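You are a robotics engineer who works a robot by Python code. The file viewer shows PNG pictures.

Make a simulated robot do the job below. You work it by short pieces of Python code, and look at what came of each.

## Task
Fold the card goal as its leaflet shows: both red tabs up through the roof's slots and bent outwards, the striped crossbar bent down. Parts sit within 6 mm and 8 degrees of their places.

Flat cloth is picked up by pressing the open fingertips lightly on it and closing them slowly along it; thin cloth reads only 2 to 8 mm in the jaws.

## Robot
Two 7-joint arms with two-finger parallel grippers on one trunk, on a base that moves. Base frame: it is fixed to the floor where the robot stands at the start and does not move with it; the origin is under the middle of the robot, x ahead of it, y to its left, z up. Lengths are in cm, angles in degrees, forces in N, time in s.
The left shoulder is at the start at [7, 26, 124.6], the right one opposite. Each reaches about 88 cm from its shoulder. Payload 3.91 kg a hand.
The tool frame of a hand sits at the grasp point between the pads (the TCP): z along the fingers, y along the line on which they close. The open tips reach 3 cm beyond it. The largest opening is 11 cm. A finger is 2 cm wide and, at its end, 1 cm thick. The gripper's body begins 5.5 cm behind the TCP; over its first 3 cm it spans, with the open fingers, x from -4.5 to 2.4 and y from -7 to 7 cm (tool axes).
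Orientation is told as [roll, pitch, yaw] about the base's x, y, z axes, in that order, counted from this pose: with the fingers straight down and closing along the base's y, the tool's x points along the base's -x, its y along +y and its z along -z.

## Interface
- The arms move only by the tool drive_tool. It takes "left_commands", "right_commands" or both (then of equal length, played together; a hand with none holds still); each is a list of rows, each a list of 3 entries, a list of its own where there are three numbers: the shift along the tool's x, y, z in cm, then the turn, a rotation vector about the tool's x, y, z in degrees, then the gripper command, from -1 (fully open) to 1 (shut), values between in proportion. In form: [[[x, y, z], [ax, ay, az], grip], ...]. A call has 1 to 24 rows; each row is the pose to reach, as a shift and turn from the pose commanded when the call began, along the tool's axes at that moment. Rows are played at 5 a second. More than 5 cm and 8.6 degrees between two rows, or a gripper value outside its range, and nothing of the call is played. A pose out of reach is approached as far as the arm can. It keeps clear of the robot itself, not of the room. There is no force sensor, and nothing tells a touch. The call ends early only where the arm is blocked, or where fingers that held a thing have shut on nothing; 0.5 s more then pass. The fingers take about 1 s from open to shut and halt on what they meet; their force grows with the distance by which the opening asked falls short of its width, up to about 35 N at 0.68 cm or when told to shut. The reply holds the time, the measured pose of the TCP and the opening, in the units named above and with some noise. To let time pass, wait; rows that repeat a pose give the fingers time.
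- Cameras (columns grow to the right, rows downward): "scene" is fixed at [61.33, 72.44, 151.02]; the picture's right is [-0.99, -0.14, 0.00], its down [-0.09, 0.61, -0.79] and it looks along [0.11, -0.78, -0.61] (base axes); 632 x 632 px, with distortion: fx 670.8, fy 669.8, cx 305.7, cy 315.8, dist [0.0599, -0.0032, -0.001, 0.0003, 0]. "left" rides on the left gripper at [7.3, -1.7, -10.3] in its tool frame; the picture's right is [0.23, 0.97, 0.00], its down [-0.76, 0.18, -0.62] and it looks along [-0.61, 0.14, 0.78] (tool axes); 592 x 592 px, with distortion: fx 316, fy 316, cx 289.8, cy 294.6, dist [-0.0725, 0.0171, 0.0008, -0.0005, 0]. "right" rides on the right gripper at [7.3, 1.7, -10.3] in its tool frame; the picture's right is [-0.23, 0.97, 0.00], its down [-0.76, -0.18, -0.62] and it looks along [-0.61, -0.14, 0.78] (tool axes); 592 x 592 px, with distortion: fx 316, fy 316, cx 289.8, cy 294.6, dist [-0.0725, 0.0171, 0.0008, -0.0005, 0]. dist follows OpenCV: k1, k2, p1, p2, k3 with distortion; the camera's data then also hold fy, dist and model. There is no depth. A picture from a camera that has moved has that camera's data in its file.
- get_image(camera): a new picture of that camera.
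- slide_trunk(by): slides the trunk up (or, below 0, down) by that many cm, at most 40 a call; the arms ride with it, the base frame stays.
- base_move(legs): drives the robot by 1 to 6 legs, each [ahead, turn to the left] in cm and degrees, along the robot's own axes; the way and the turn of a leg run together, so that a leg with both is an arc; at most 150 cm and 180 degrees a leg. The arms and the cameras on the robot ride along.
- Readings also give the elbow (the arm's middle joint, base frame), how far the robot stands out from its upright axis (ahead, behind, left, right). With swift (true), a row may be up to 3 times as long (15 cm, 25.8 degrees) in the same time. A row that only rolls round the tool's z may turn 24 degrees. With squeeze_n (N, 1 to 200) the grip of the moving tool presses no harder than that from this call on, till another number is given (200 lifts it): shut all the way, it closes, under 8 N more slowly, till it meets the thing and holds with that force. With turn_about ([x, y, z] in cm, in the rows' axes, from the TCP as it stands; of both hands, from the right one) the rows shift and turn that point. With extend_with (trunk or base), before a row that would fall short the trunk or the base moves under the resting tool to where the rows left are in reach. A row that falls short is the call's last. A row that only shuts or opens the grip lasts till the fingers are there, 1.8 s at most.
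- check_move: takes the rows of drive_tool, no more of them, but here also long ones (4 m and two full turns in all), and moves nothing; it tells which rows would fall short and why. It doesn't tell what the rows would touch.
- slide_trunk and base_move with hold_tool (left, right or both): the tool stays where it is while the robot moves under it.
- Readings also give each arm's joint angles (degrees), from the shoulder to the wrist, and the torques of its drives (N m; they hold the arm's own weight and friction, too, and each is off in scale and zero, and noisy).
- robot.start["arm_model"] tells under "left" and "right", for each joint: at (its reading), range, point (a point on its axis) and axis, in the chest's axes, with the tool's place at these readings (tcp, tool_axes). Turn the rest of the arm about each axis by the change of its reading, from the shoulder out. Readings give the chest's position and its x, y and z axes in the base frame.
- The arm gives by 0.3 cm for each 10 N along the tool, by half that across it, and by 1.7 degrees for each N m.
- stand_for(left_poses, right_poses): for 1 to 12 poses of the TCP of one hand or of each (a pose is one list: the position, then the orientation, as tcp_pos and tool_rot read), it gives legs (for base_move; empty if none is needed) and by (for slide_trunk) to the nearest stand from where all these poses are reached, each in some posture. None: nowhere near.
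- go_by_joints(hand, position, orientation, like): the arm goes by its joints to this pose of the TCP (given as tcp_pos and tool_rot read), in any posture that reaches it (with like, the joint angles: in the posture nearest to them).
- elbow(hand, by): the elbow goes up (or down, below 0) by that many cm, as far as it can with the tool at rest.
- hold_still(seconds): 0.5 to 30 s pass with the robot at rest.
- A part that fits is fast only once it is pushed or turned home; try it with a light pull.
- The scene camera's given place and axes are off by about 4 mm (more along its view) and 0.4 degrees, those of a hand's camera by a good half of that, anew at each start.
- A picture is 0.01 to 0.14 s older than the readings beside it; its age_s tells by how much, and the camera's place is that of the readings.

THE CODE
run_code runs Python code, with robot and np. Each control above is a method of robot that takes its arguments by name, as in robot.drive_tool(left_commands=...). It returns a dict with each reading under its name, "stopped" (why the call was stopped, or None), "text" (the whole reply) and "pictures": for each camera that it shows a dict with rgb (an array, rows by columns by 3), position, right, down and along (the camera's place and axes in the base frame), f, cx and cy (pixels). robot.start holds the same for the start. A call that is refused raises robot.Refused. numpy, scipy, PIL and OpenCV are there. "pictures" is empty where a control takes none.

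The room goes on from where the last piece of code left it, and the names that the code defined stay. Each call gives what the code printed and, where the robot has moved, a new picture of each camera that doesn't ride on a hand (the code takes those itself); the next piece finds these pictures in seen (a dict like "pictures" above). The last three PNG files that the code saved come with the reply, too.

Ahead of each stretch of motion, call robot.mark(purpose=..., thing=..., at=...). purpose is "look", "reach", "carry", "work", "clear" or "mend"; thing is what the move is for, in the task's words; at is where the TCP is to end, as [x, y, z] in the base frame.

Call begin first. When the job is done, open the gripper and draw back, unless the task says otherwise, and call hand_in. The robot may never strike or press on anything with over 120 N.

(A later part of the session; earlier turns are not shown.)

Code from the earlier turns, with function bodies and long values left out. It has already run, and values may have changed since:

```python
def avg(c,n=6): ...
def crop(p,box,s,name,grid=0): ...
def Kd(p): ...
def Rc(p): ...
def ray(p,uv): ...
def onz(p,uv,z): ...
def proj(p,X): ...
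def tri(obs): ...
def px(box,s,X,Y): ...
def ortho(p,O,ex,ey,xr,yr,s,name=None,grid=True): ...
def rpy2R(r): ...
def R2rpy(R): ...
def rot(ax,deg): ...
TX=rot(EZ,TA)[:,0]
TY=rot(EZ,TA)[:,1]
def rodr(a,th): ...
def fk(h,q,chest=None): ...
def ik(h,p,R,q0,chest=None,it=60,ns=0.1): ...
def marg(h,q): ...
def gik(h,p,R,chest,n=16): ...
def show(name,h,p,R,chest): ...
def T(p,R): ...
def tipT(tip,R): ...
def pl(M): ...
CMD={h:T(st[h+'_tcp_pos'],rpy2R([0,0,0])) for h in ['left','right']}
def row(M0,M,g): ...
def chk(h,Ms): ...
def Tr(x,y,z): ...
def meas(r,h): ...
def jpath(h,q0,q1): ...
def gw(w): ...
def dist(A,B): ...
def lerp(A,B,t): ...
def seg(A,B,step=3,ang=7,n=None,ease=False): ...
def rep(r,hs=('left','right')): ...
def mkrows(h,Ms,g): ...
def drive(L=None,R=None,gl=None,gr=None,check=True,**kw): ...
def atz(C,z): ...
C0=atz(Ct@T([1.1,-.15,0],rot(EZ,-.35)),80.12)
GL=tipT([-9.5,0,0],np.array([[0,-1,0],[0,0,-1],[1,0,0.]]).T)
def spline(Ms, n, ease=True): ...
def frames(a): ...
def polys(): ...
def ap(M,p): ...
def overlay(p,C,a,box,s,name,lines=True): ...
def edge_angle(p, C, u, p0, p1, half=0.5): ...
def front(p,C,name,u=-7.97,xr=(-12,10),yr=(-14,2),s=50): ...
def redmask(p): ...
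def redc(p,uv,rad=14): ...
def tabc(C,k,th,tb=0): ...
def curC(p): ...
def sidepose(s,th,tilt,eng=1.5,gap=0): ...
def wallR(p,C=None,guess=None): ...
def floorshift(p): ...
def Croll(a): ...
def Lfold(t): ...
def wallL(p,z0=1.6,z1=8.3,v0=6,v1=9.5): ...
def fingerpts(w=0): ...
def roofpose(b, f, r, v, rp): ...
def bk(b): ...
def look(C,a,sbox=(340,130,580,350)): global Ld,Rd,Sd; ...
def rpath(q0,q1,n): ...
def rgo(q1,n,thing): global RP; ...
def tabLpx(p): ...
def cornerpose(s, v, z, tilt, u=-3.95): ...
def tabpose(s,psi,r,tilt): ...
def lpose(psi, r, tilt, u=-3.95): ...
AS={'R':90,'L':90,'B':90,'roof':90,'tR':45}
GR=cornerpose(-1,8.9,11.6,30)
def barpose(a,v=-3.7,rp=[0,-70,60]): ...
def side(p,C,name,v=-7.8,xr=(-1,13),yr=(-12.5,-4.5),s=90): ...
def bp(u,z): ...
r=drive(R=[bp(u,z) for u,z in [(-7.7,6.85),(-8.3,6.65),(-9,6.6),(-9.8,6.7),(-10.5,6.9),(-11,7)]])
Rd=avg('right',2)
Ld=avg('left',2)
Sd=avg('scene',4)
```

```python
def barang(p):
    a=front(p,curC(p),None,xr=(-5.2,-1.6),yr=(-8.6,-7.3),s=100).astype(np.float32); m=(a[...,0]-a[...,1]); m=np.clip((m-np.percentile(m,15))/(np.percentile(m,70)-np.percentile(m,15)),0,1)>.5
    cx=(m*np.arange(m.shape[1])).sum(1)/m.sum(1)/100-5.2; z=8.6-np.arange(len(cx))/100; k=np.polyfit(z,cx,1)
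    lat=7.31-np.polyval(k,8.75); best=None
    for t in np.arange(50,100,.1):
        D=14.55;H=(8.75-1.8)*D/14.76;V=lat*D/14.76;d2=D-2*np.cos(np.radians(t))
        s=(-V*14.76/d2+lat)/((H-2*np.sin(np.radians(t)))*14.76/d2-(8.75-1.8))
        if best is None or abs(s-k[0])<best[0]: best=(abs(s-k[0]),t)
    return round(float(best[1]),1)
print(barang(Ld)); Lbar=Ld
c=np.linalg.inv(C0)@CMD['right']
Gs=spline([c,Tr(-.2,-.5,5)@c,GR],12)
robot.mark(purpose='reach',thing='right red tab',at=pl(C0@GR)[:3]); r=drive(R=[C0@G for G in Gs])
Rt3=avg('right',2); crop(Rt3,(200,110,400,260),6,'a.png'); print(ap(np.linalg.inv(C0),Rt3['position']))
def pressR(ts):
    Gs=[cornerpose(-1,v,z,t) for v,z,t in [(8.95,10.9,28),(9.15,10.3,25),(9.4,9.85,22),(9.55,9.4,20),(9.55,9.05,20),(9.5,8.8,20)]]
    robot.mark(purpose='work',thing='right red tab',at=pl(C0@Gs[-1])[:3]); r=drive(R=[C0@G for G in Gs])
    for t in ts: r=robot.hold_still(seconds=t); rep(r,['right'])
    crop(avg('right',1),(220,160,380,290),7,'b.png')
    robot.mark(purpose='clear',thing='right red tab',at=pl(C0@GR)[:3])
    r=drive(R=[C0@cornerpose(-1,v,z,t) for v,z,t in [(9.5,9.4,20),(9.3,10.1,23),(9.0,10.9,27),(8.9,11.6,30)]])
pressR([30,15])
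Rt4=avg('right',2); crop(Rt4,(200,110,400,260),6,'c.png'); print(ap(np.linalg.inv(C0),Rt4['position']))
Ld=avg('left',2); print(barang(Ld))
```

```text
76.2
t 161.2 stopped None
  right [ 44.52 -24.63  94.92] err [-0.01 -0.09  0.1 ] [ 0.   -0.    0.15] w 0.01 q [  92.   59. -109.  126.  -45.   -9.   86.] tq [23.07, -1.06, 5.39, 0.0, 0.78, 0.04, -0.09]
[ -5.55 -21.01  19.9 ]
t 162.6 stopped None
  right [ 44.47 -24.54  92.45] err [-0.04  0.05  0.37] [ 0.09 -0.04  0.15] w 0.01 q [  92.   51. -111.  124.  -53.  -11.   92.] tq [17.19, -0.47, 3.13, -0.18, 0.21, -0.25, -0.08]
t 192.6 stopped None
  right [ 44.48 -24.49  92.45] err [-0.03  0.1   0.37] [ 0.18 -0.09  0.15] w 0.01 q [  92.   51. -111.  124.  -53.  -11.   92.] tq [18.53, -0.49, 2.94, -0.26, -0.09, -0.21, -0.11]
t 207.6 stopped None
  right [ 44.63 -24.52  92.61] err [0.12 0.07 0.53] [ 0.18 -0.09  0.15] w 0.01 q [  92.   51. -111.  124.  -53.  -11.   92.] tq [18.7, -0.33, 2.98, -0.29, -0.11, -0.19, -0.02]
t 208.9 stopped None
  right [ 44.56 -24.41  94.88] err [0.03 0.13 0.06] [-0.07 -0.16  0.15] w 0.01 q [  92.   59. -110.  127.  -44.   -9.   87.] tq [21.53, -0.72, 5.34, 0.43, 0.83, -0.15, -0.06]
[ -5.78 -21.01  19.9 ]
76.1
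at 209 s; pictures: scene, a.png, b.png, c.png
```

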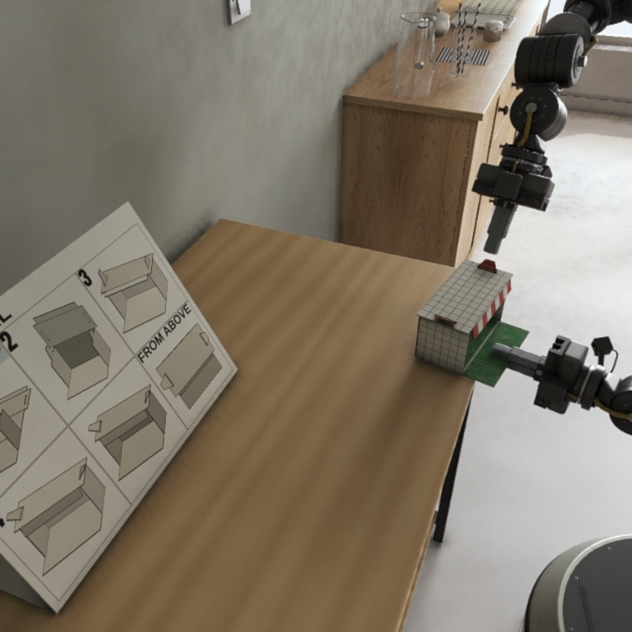

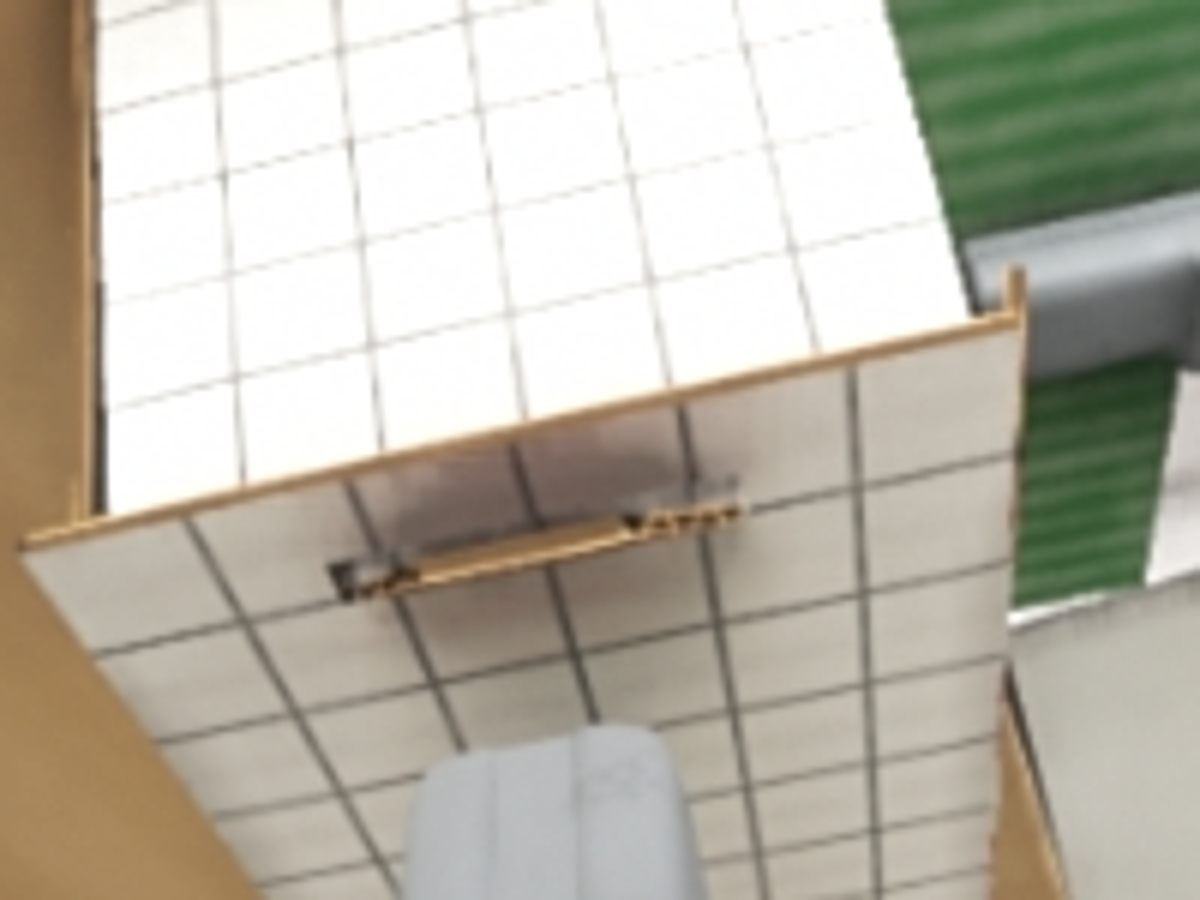

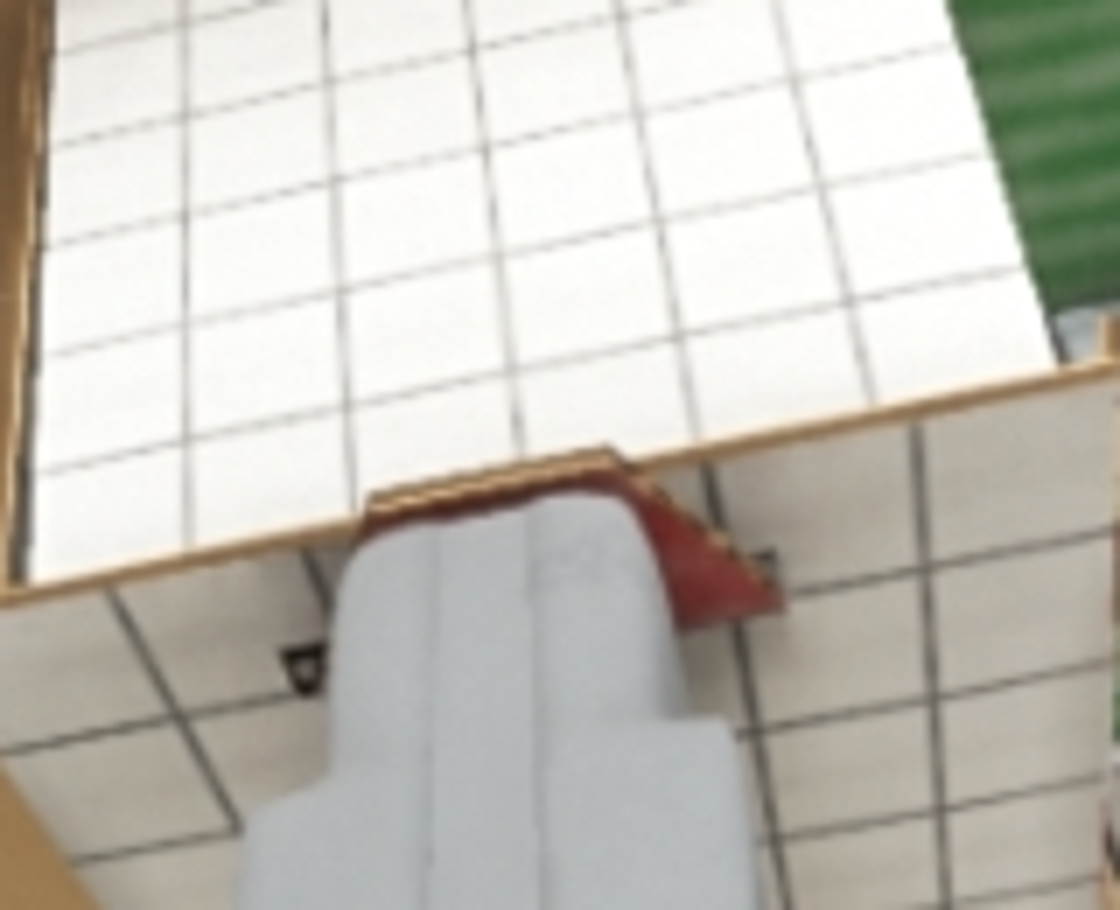

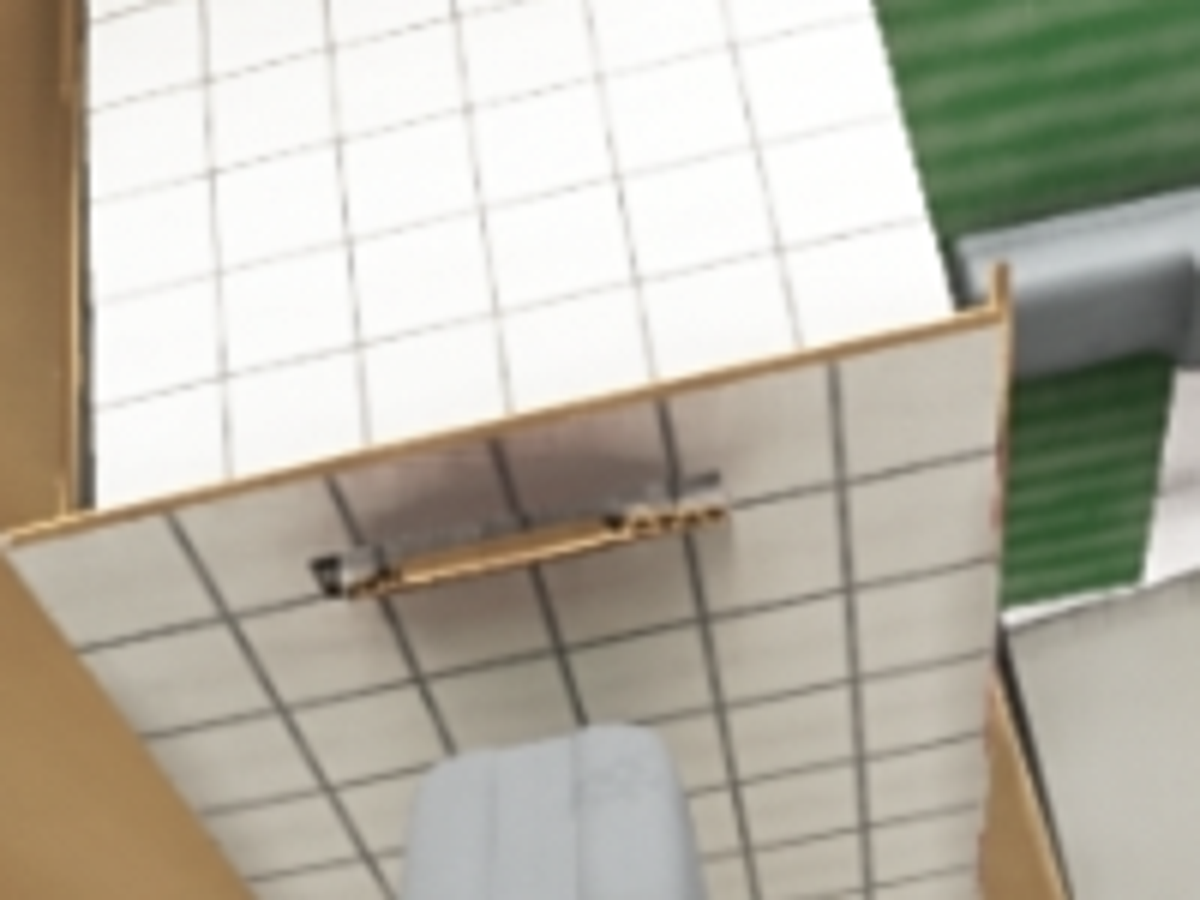

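```python
Gs=[cornerpose(-1,v,z,t,-4.1) for v,z,t in [(9.1,11.2,23),(9.35,10.8,16),(9.6,10.4,9),(9.75,9.95,3),(9.8,9.5,-1),(9.8,9.1,-1.5),(9.8,8.7,-1.5)]]
robot.mark(purpose='work',thing='right red tab',at=pl(C0@Gs[-1])[:3]); r=drive(R=[C0@G for G in Gs])
crop(avg('right',1),(220,160,380,290),7,'b.png')
r=robot.hold_still(seconds=2); rep(r,['right'])
robot.mark(purpose='clear',thing='right red tab',at=pl(C0@GR)[:3])
r=drive(R=[C0@G for G in Gs[:-2][::-1]+[GR]])
Rt5=avg('right',2); crop(Rt5,(200,110,400,260),6,'c.png'); print(ap(np.linalg.inv(C0),Rt5['position']))
```

```text
t 210.6 stopped None
  right [ 44.81 -23.73  92.4 ] err [0.07 0.01 0.61] [ 0.23 -0.22  0.15] w 0.01 q [  98.   33. -116.  117.  -69.   -3.  108.] tq [21.4, -0.63, 3.31, -0.96, 0.17, -0.24, -0.1]
t 212.7 stopped None
  right [ 44.78 -23.74  92.39] err [ 0.04 -0.    0.6 ] [ 0.28 -0.35  0.25] w 0.01 q [  98.   33. -116.  118.  -69.   -3.  108.] tq [21.87, -0.83, 2.81, -0.78, -0.11, 0.0, -0.03]
t 214.5 stopped None
  right [ 44.58 -24.59  94.91] err [ 0.05 -0.05  0.09] [-0.35 -0.03  0.05] w 0.01 q [  92.   59. -109.  127.  -45.   -9.   87.] tq [22.04, -0.19, 6.12, -0.2, 0.8, 0.01, -0.06]
[ -5.66 -20.92  19.95]
at 214 s; pictures: scene, b.png, c.png
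```

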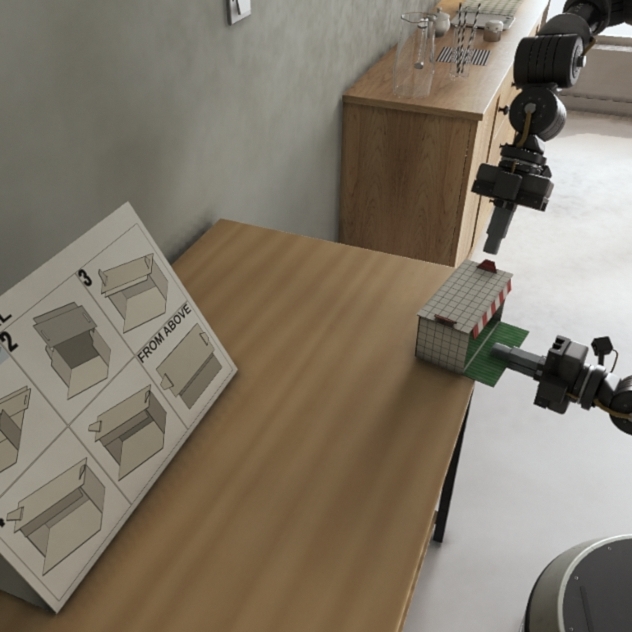

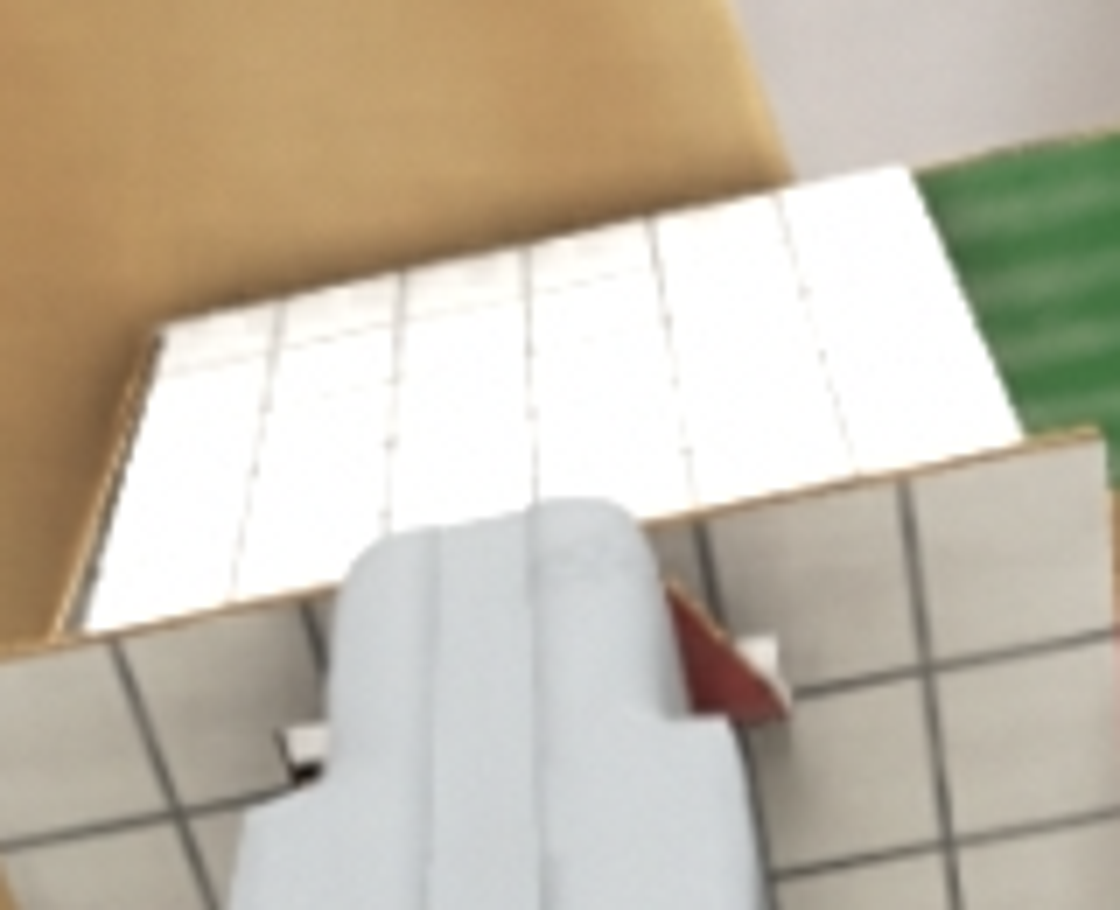

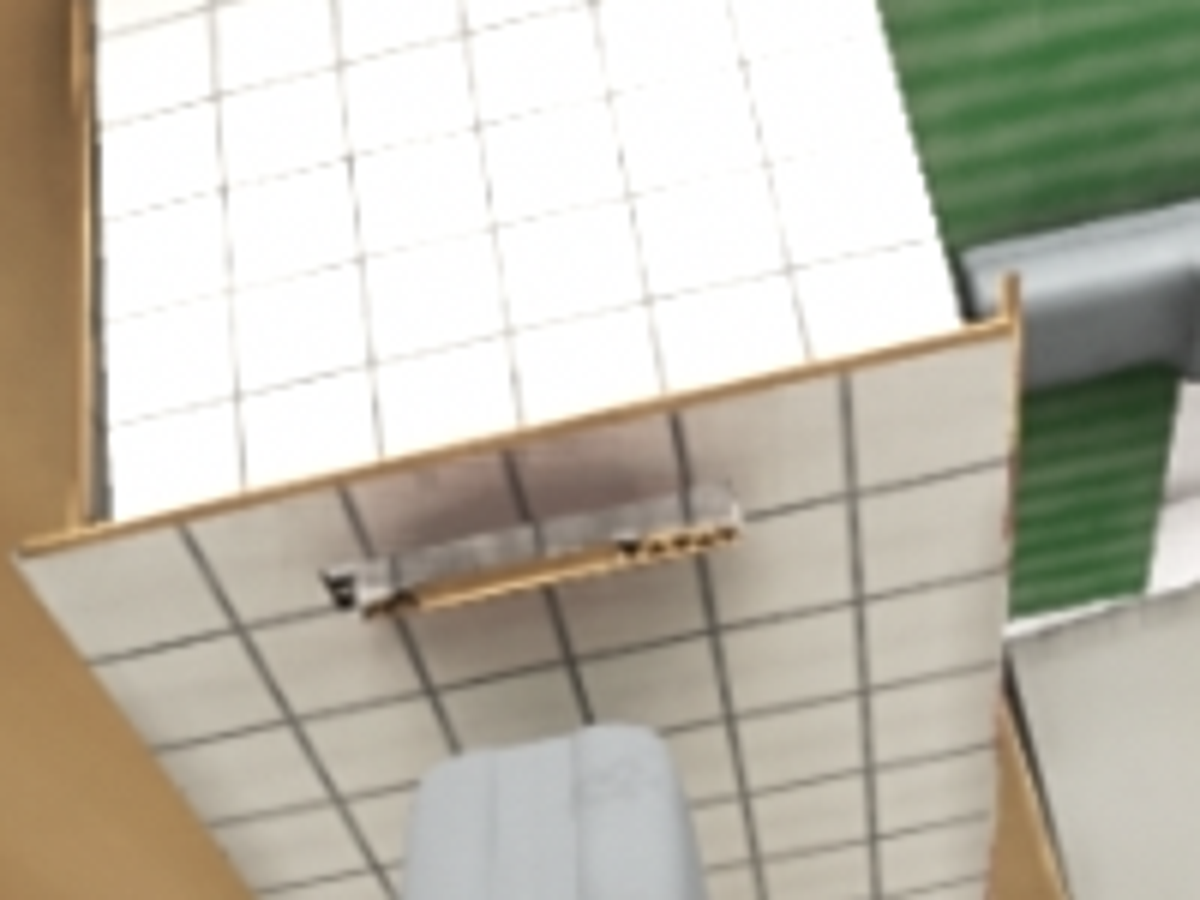

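```python
GG=tipT([-4.2,0,7.3],rpy2R([0,-20,90]))
C4=C0.copy(); C4[:3,3]+=13*TX+1*TY
chk('right',[C0@GG,Tr(0,0,1)@C4@GG,C4@GG,Tr(0,0,9)@C4@GG])
c=np.linalg.inv(C0)@CMD['right']
Gs=spline([c,Tr(0,-.8,5)@GG,GG],12)
robot.mark(purpose='reach',thing='card goal',at=pl(C0@GG)[:3]); r=drive(R=[C0@G for G in Gs],gr=-1)
AS['bar']=76; look(C0,AS,(400,220,560,390)); front(Ld,curC(Ld),'a.png');
```

```text
every row is in reach
t 217.2 stopped None
  right [ 48.05 -16.75  90.18] err [ 0.1  -0.01 -0.06] [-0.08 -0.17 -0.02] w 11.01 q [  89.   37. -110.  115.  -51.  -13.   98.] tq [28.42, 0.06, 5.61, 0.29, 0.54, -0.22, -0.03]
(85.81, 7.1, 85) (71.85, 5.71) [-0.24  0.2 ]
at 217 s; pictures: scene, c.png, b.png, a.png
```

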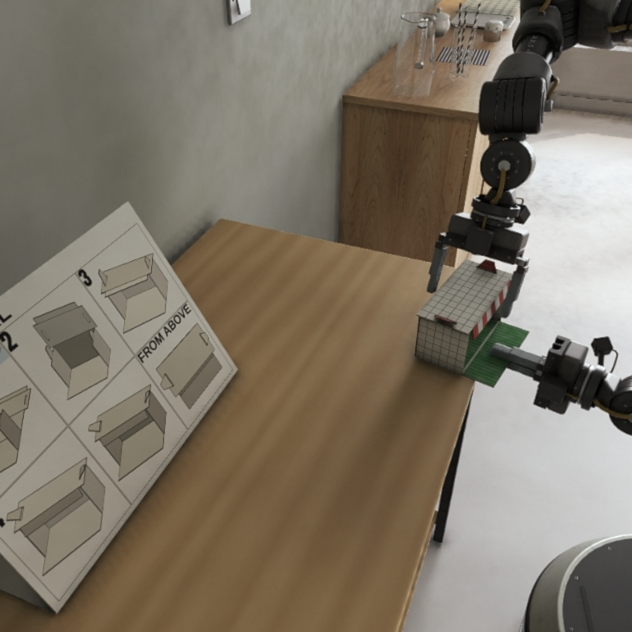

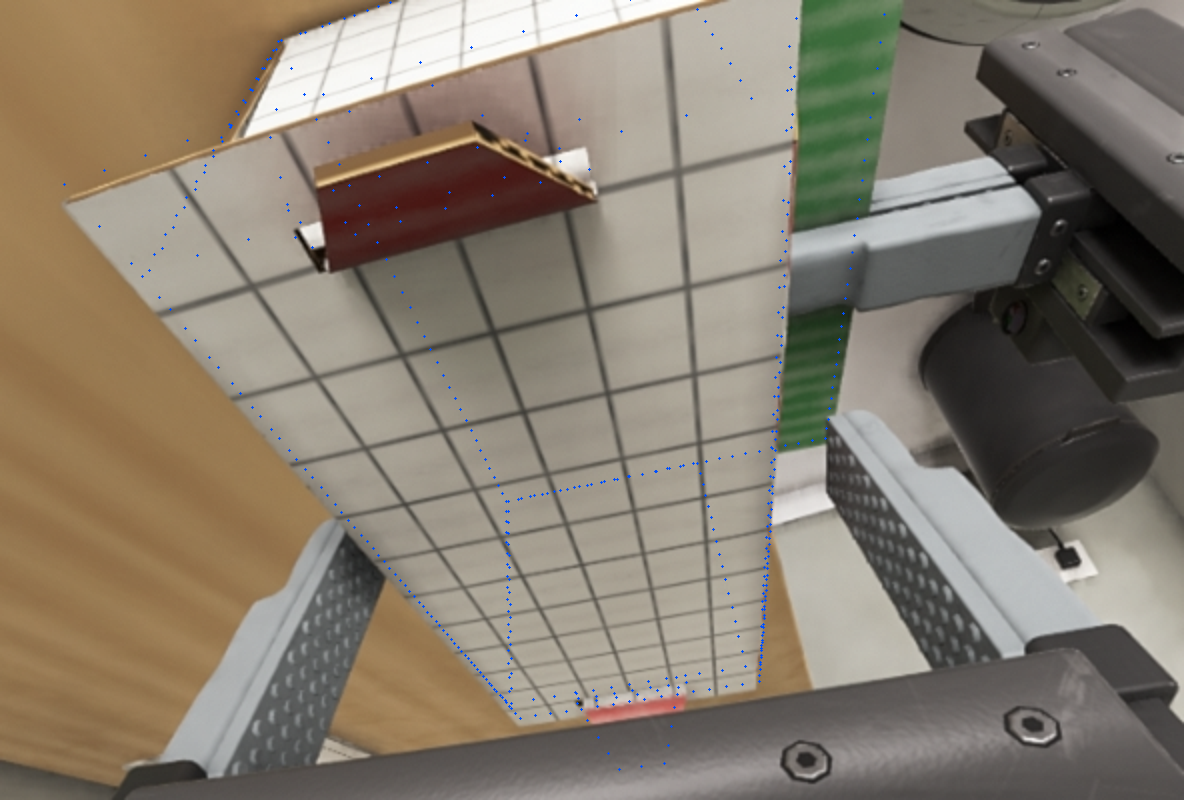

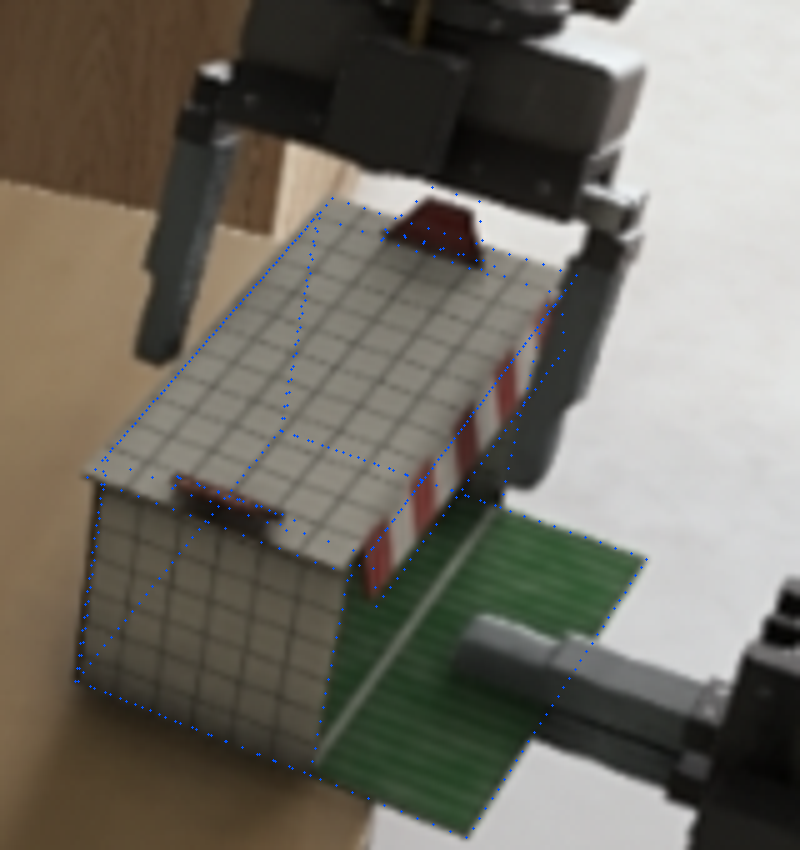

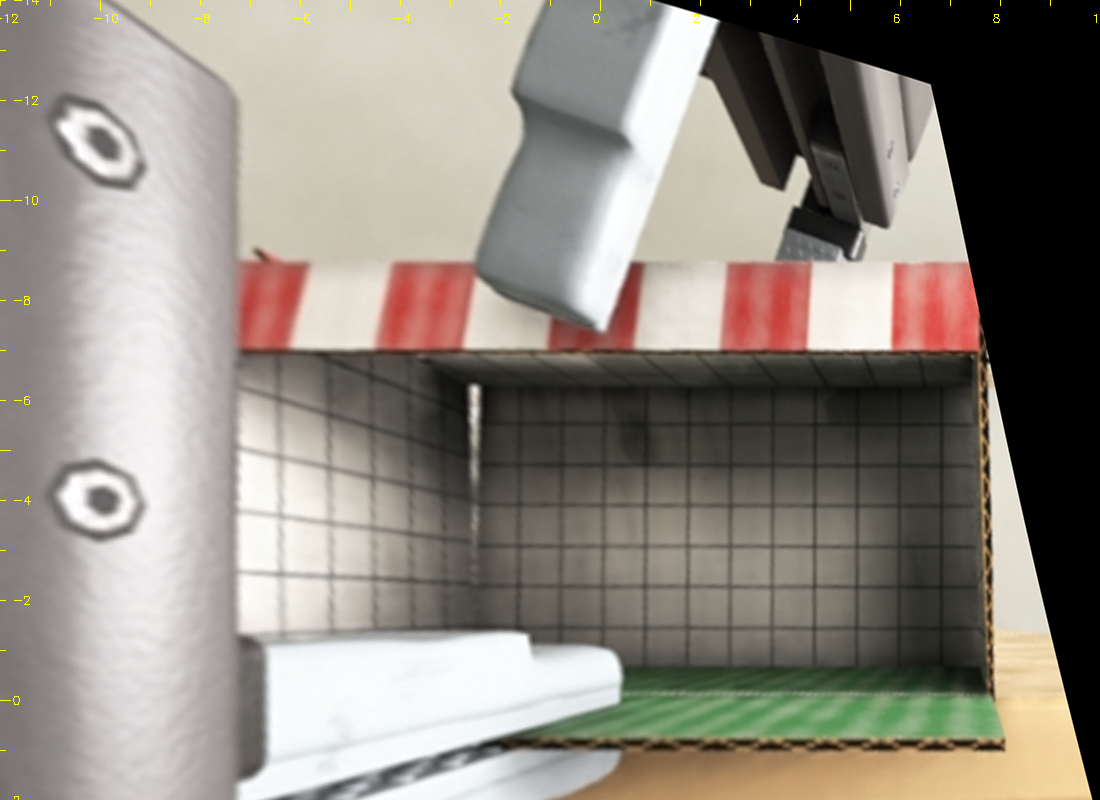

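```python
GG=tipT([-4.2,0,6.8],rpy2R([0,-20,90]))
robot.mark(purpose='reach',thing='card goal',at=pl(C0@GG)[:3])
r=drive(L=[CMD['left']],R=[C0@GG],gl=gw(4),gr=-1)
r=drive(R=[C0@GG],gr=1,squeeze_n=3)
Ld=avg('left',1); front(Ld,curC(Ld),'a.png')
assert 8.0<r['right_width']<9.4 and r['left_width']>3
Ms=[Tr(0,0,.5)@C0@GG]+seg(Tr(0,0,.9)@C0@GG,Tr(0,0,1.0)@C4@GG,n=10,ease=True)+[Tr(0,0,.45)@C4@GG,Tr(0,0,.1)@C4@GG,Tr(0,0,-.05)@C4@GG]
robot.mark(purpose='carry',thing='card goal',at=pl(C4@GG)[:3])
r=drive(L=seg(CMD['left'],C0@Tr(-6,0,0)@GL,n=8,ease=True)+[C0@Tr(-6,0,0)@GL]*6,R=Ms)
Sd=avg('scene',3); overlay(Sd,C4,AS,(330,200,500,370),6,'b.png'); crop(avg('left',2),(100,0,450,330),3,'c.png')
```

```text
t 218.1 stopped None
  left [ 40.86 -12.27  80.08] err [-0.02 -0.01 -0.04] [ 0.13  0.05 -0.15] w 3.98 q [ 10.  -3. -85.  75.  58.  -2. 104.] tq [9.43, -6.42, 1.08, 5.38, 0.64, 0.92, 0.07]
  right [ 47.98 -16.67  89.71] err [ 0.03  0.07 -0.03] [-0.08 -0.17 -0.02] w 11.01 q [  89.   37. -110.  115.  -51.  -13.   98.] tq [27.73, 0.1, 6.1, -0.06, 0.62, -0.07, -0.09]
t 220.3 stopped None
  right [ 47.96 -16.74  89.55] err [ 0.01  0.   -0.19] [-0.09  0.04  0.15] w 8.42 q [  89.   36. -112.  115.  -50.  -13.   98.] tq [28.31, -0.37, 5.95, 0.22, 0.51, -0.26, -0.03]
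t 223.5 stopped None
  left [35.44 -9.56 80.03] err [-0.02  0.13 -0.09] [ 0.13  0.05 -0.15] w 3.98 q [  5.   2. -89.  83.  63.  -0. 100.] tq [5.76, -5.58, 0.69, 5.43, 0.39, 0.96, 0.07]
  right [ 60.82 -18.85  89.6 ] err [ 0.02  0.04 -0.09] [-0.09  0.04  0.15] w 8.42 q [  90.   30. -111.   85.  -49.    5.   81.] tq [33.85, -0.4, 5.97, -0.77, 0.53, 0.04, -0.08]
at 224 s; pictures: scene, a.png, b.png, c.png
```

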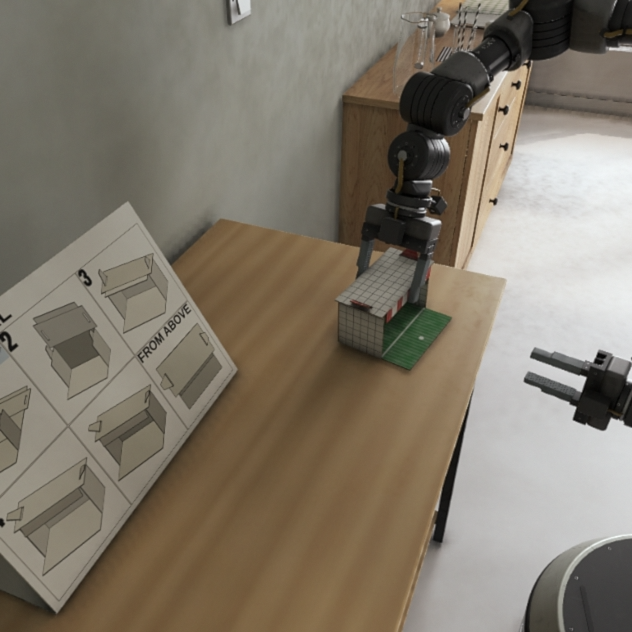

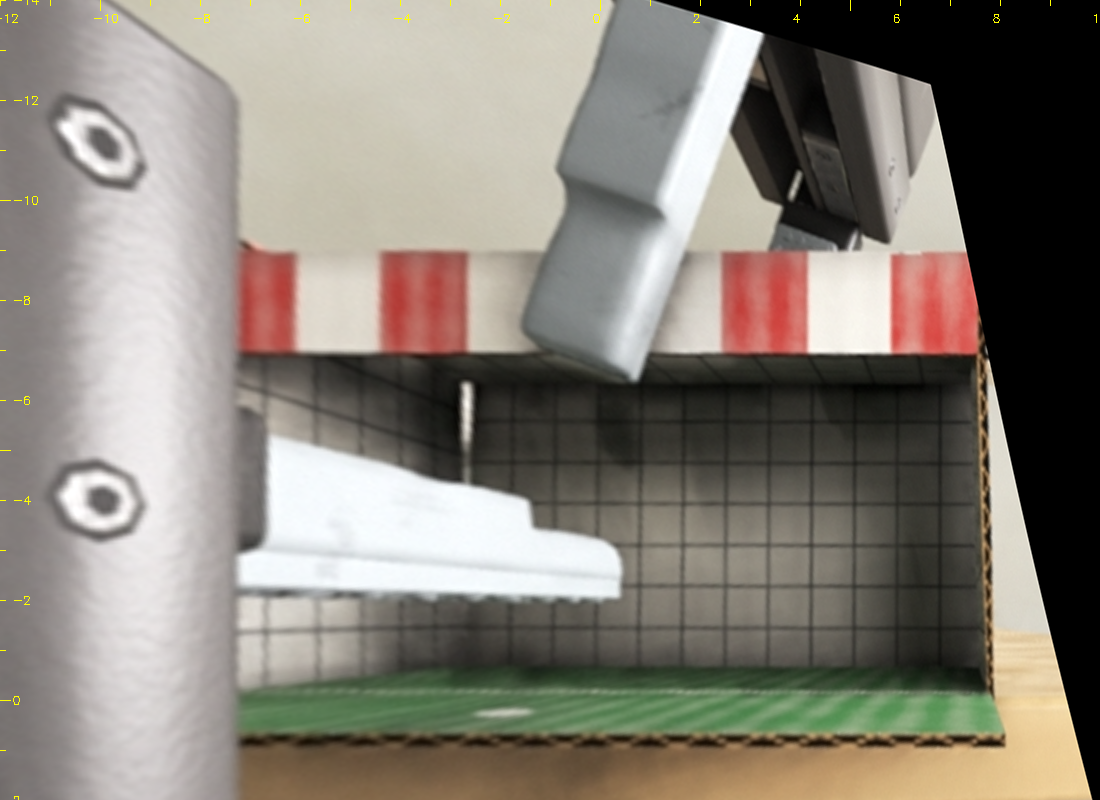

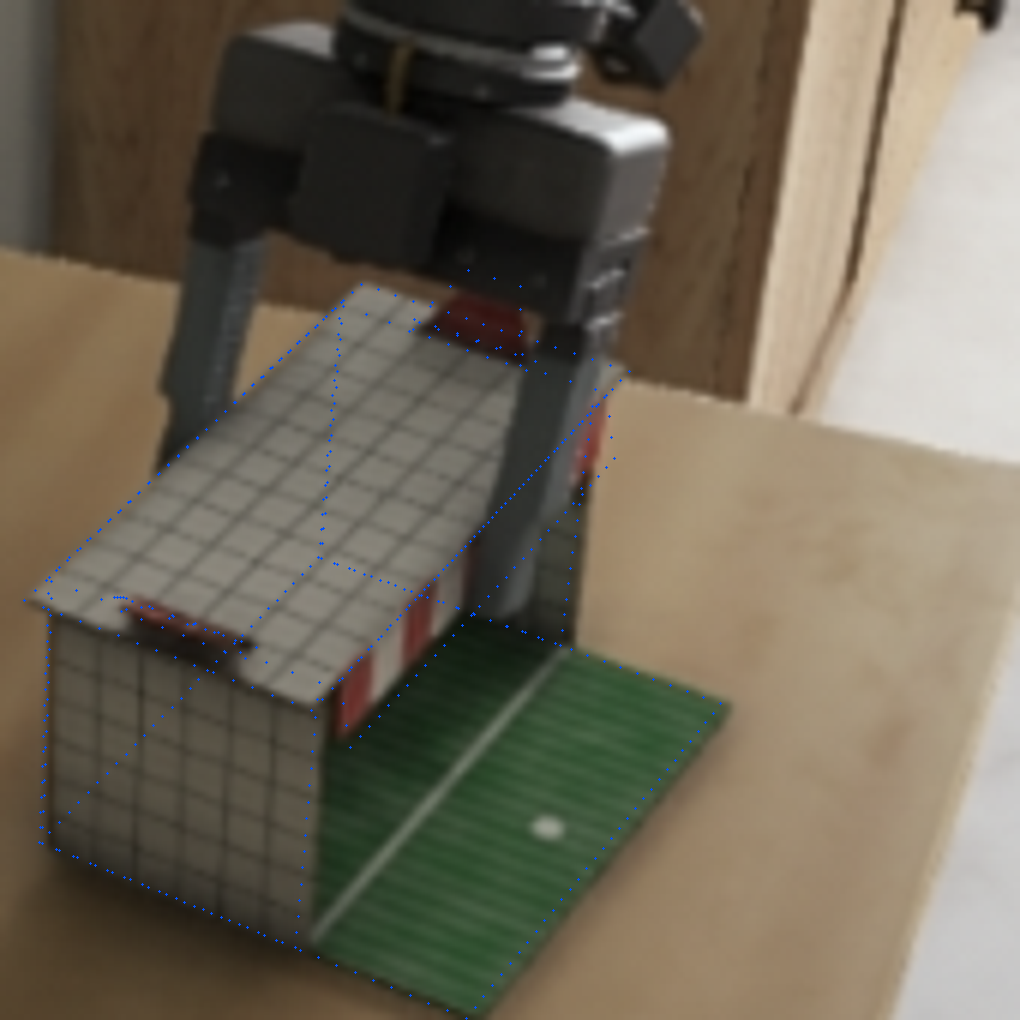

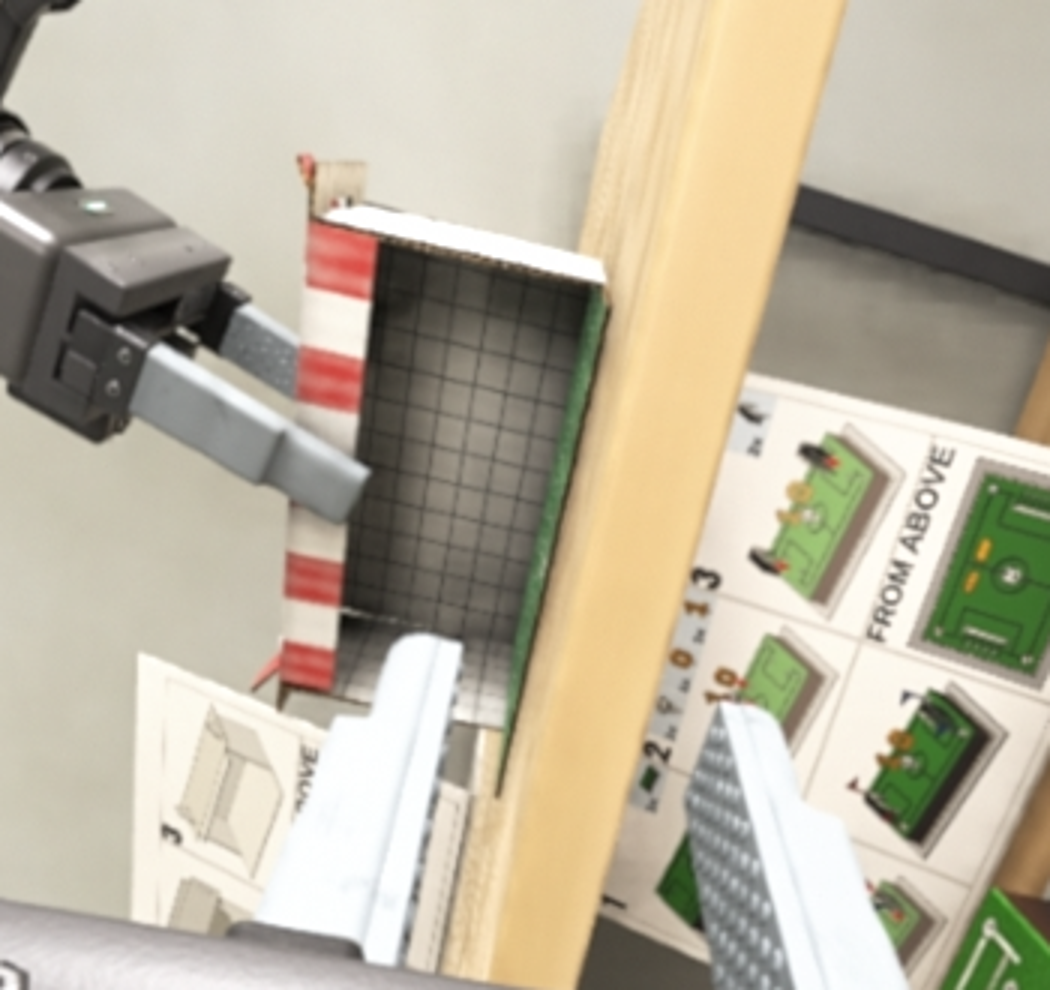

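```python
E=C4@Tr(0,-5,13)@GG
robot.mark(purpose='clear',thing='card goal',at=pl(E)[:3])
r=drive(R=[CMD['right']],gr=-1,squeeze_n=200)
assert r['right_width']>10.5
r=drive(R=seg(CMD['right'],E,n=8,ease=True))
robot.hold_still(seconds=3)
Sd=avg('scene',6);Ld=avg('left',4);Rd=avg('right',4)
C5=C4@Tr(-.2,0,0)
overlay(Sd,C5,AS,(325,235,465,380),7,'b.png'); front(Ld,C5,'a.png',xr=(-14,14),yr=(-13,2),s=45); crop(Rd,(120,0,480,340),3,'c.png')
```

```text
t 224.3 stopped None
  right [ 60.83 -18.86  89.57] err [ 0.03  0.03 -0.12] [-0.09  0.04  0.15] w 11.01 q [  90.   30. -111.   85.  -49.    5.   81.] tq [34.33, -0.07, 5.56, -0.7, 0.51, -0.05, -0.02]
t 226.3 stopped None
  right [ 58.5  -23.44 102.83] err [-0.16 -0.03  0.09] [-0.09  0.04  0.05] w 11.01 q [ 104.   39. -108.   96.  -60.   12.   85.] tq [32.0, -1.8, 6.56, -1.54, 0.51, 0.08, -0.07]
at 229 s; pictures: scene, b.png, a.png, c.png
```

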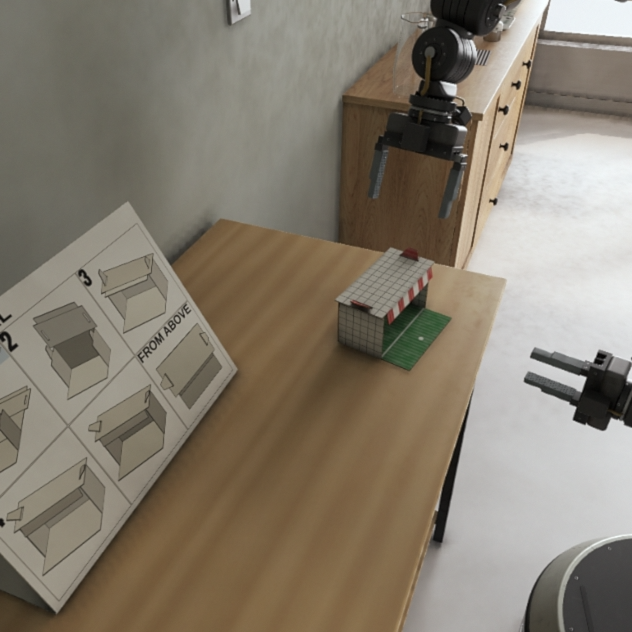

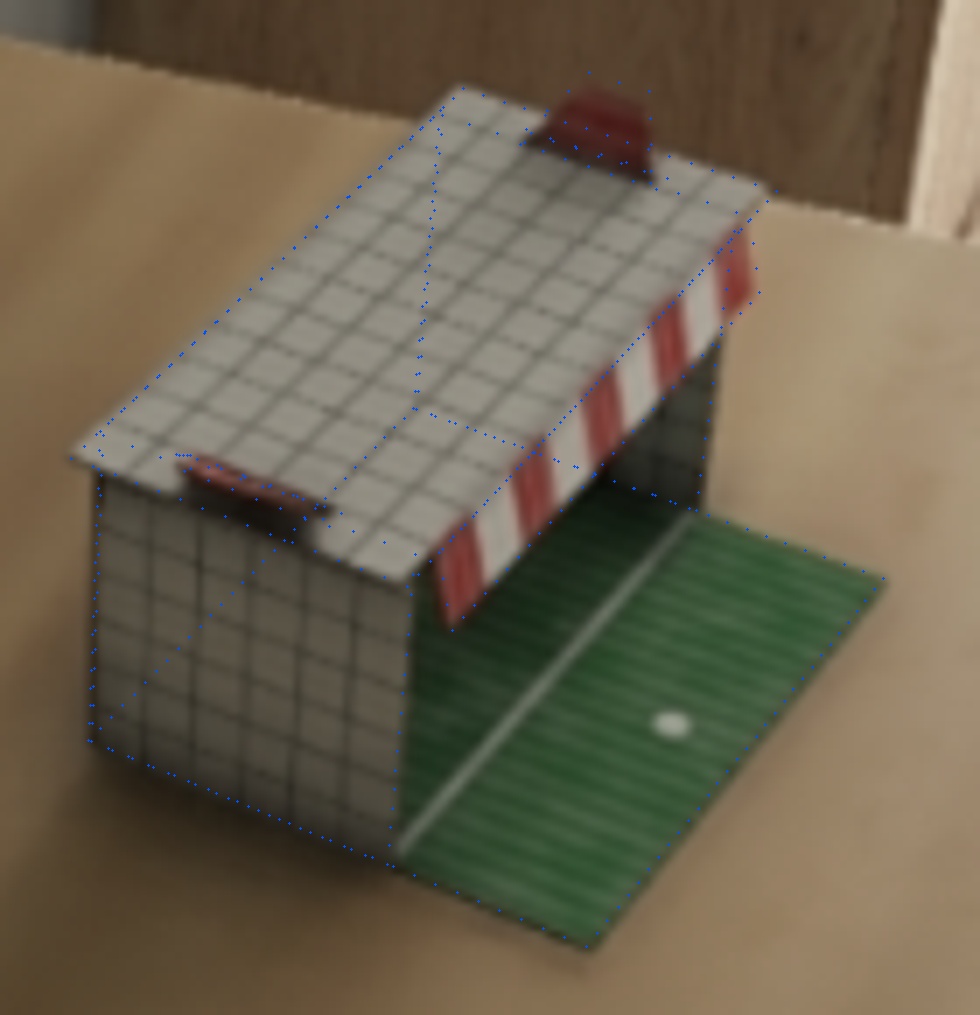

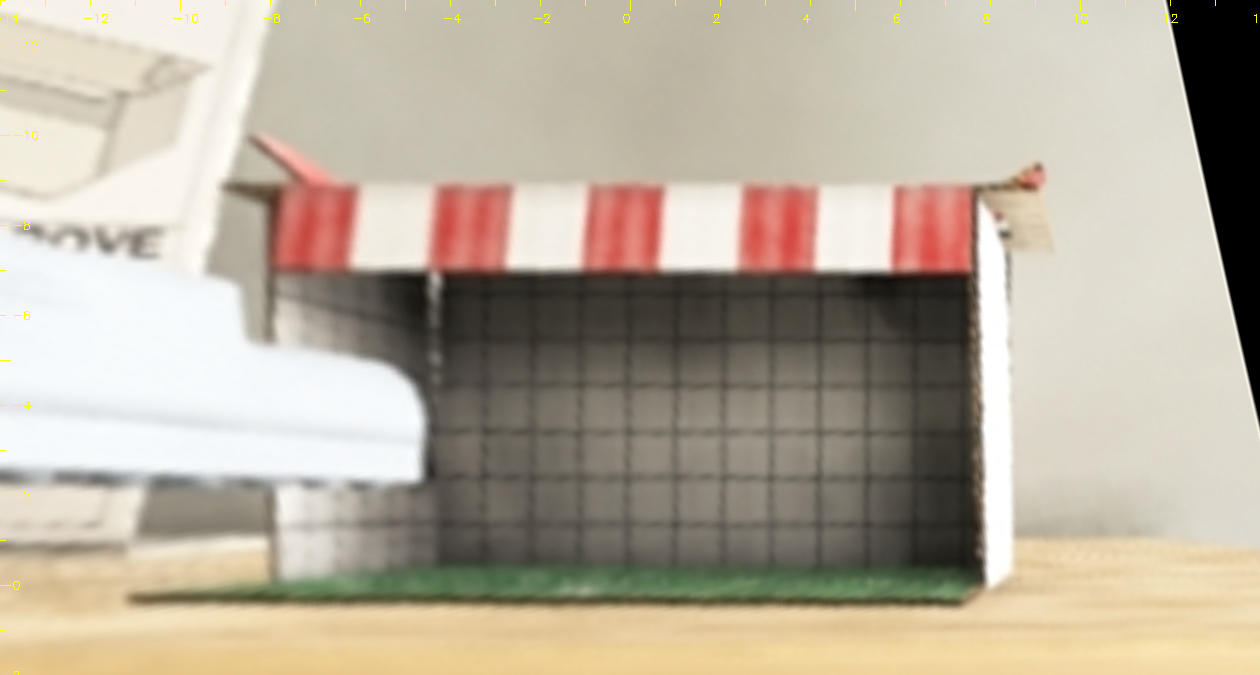

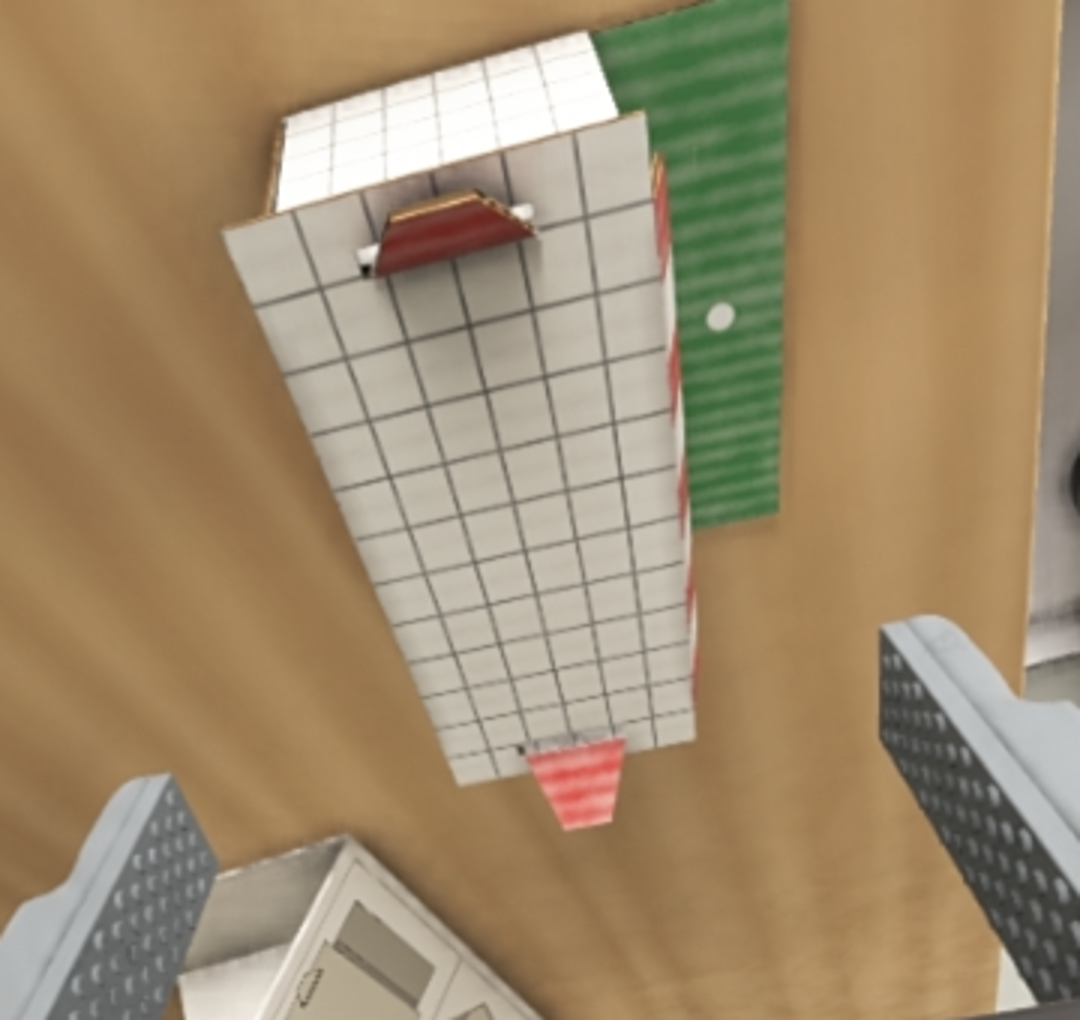

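```python
side(Rd,C5,'a.png',v=-7.8,xr=(-2,14),yr=(-11,1),s=80)
side(Sd,C5,'b.png',v=7.8,xr=(-2,14),yr=(-11,1),s=80);
```

```text
at 229 s; pictures: a.png, b.png
```

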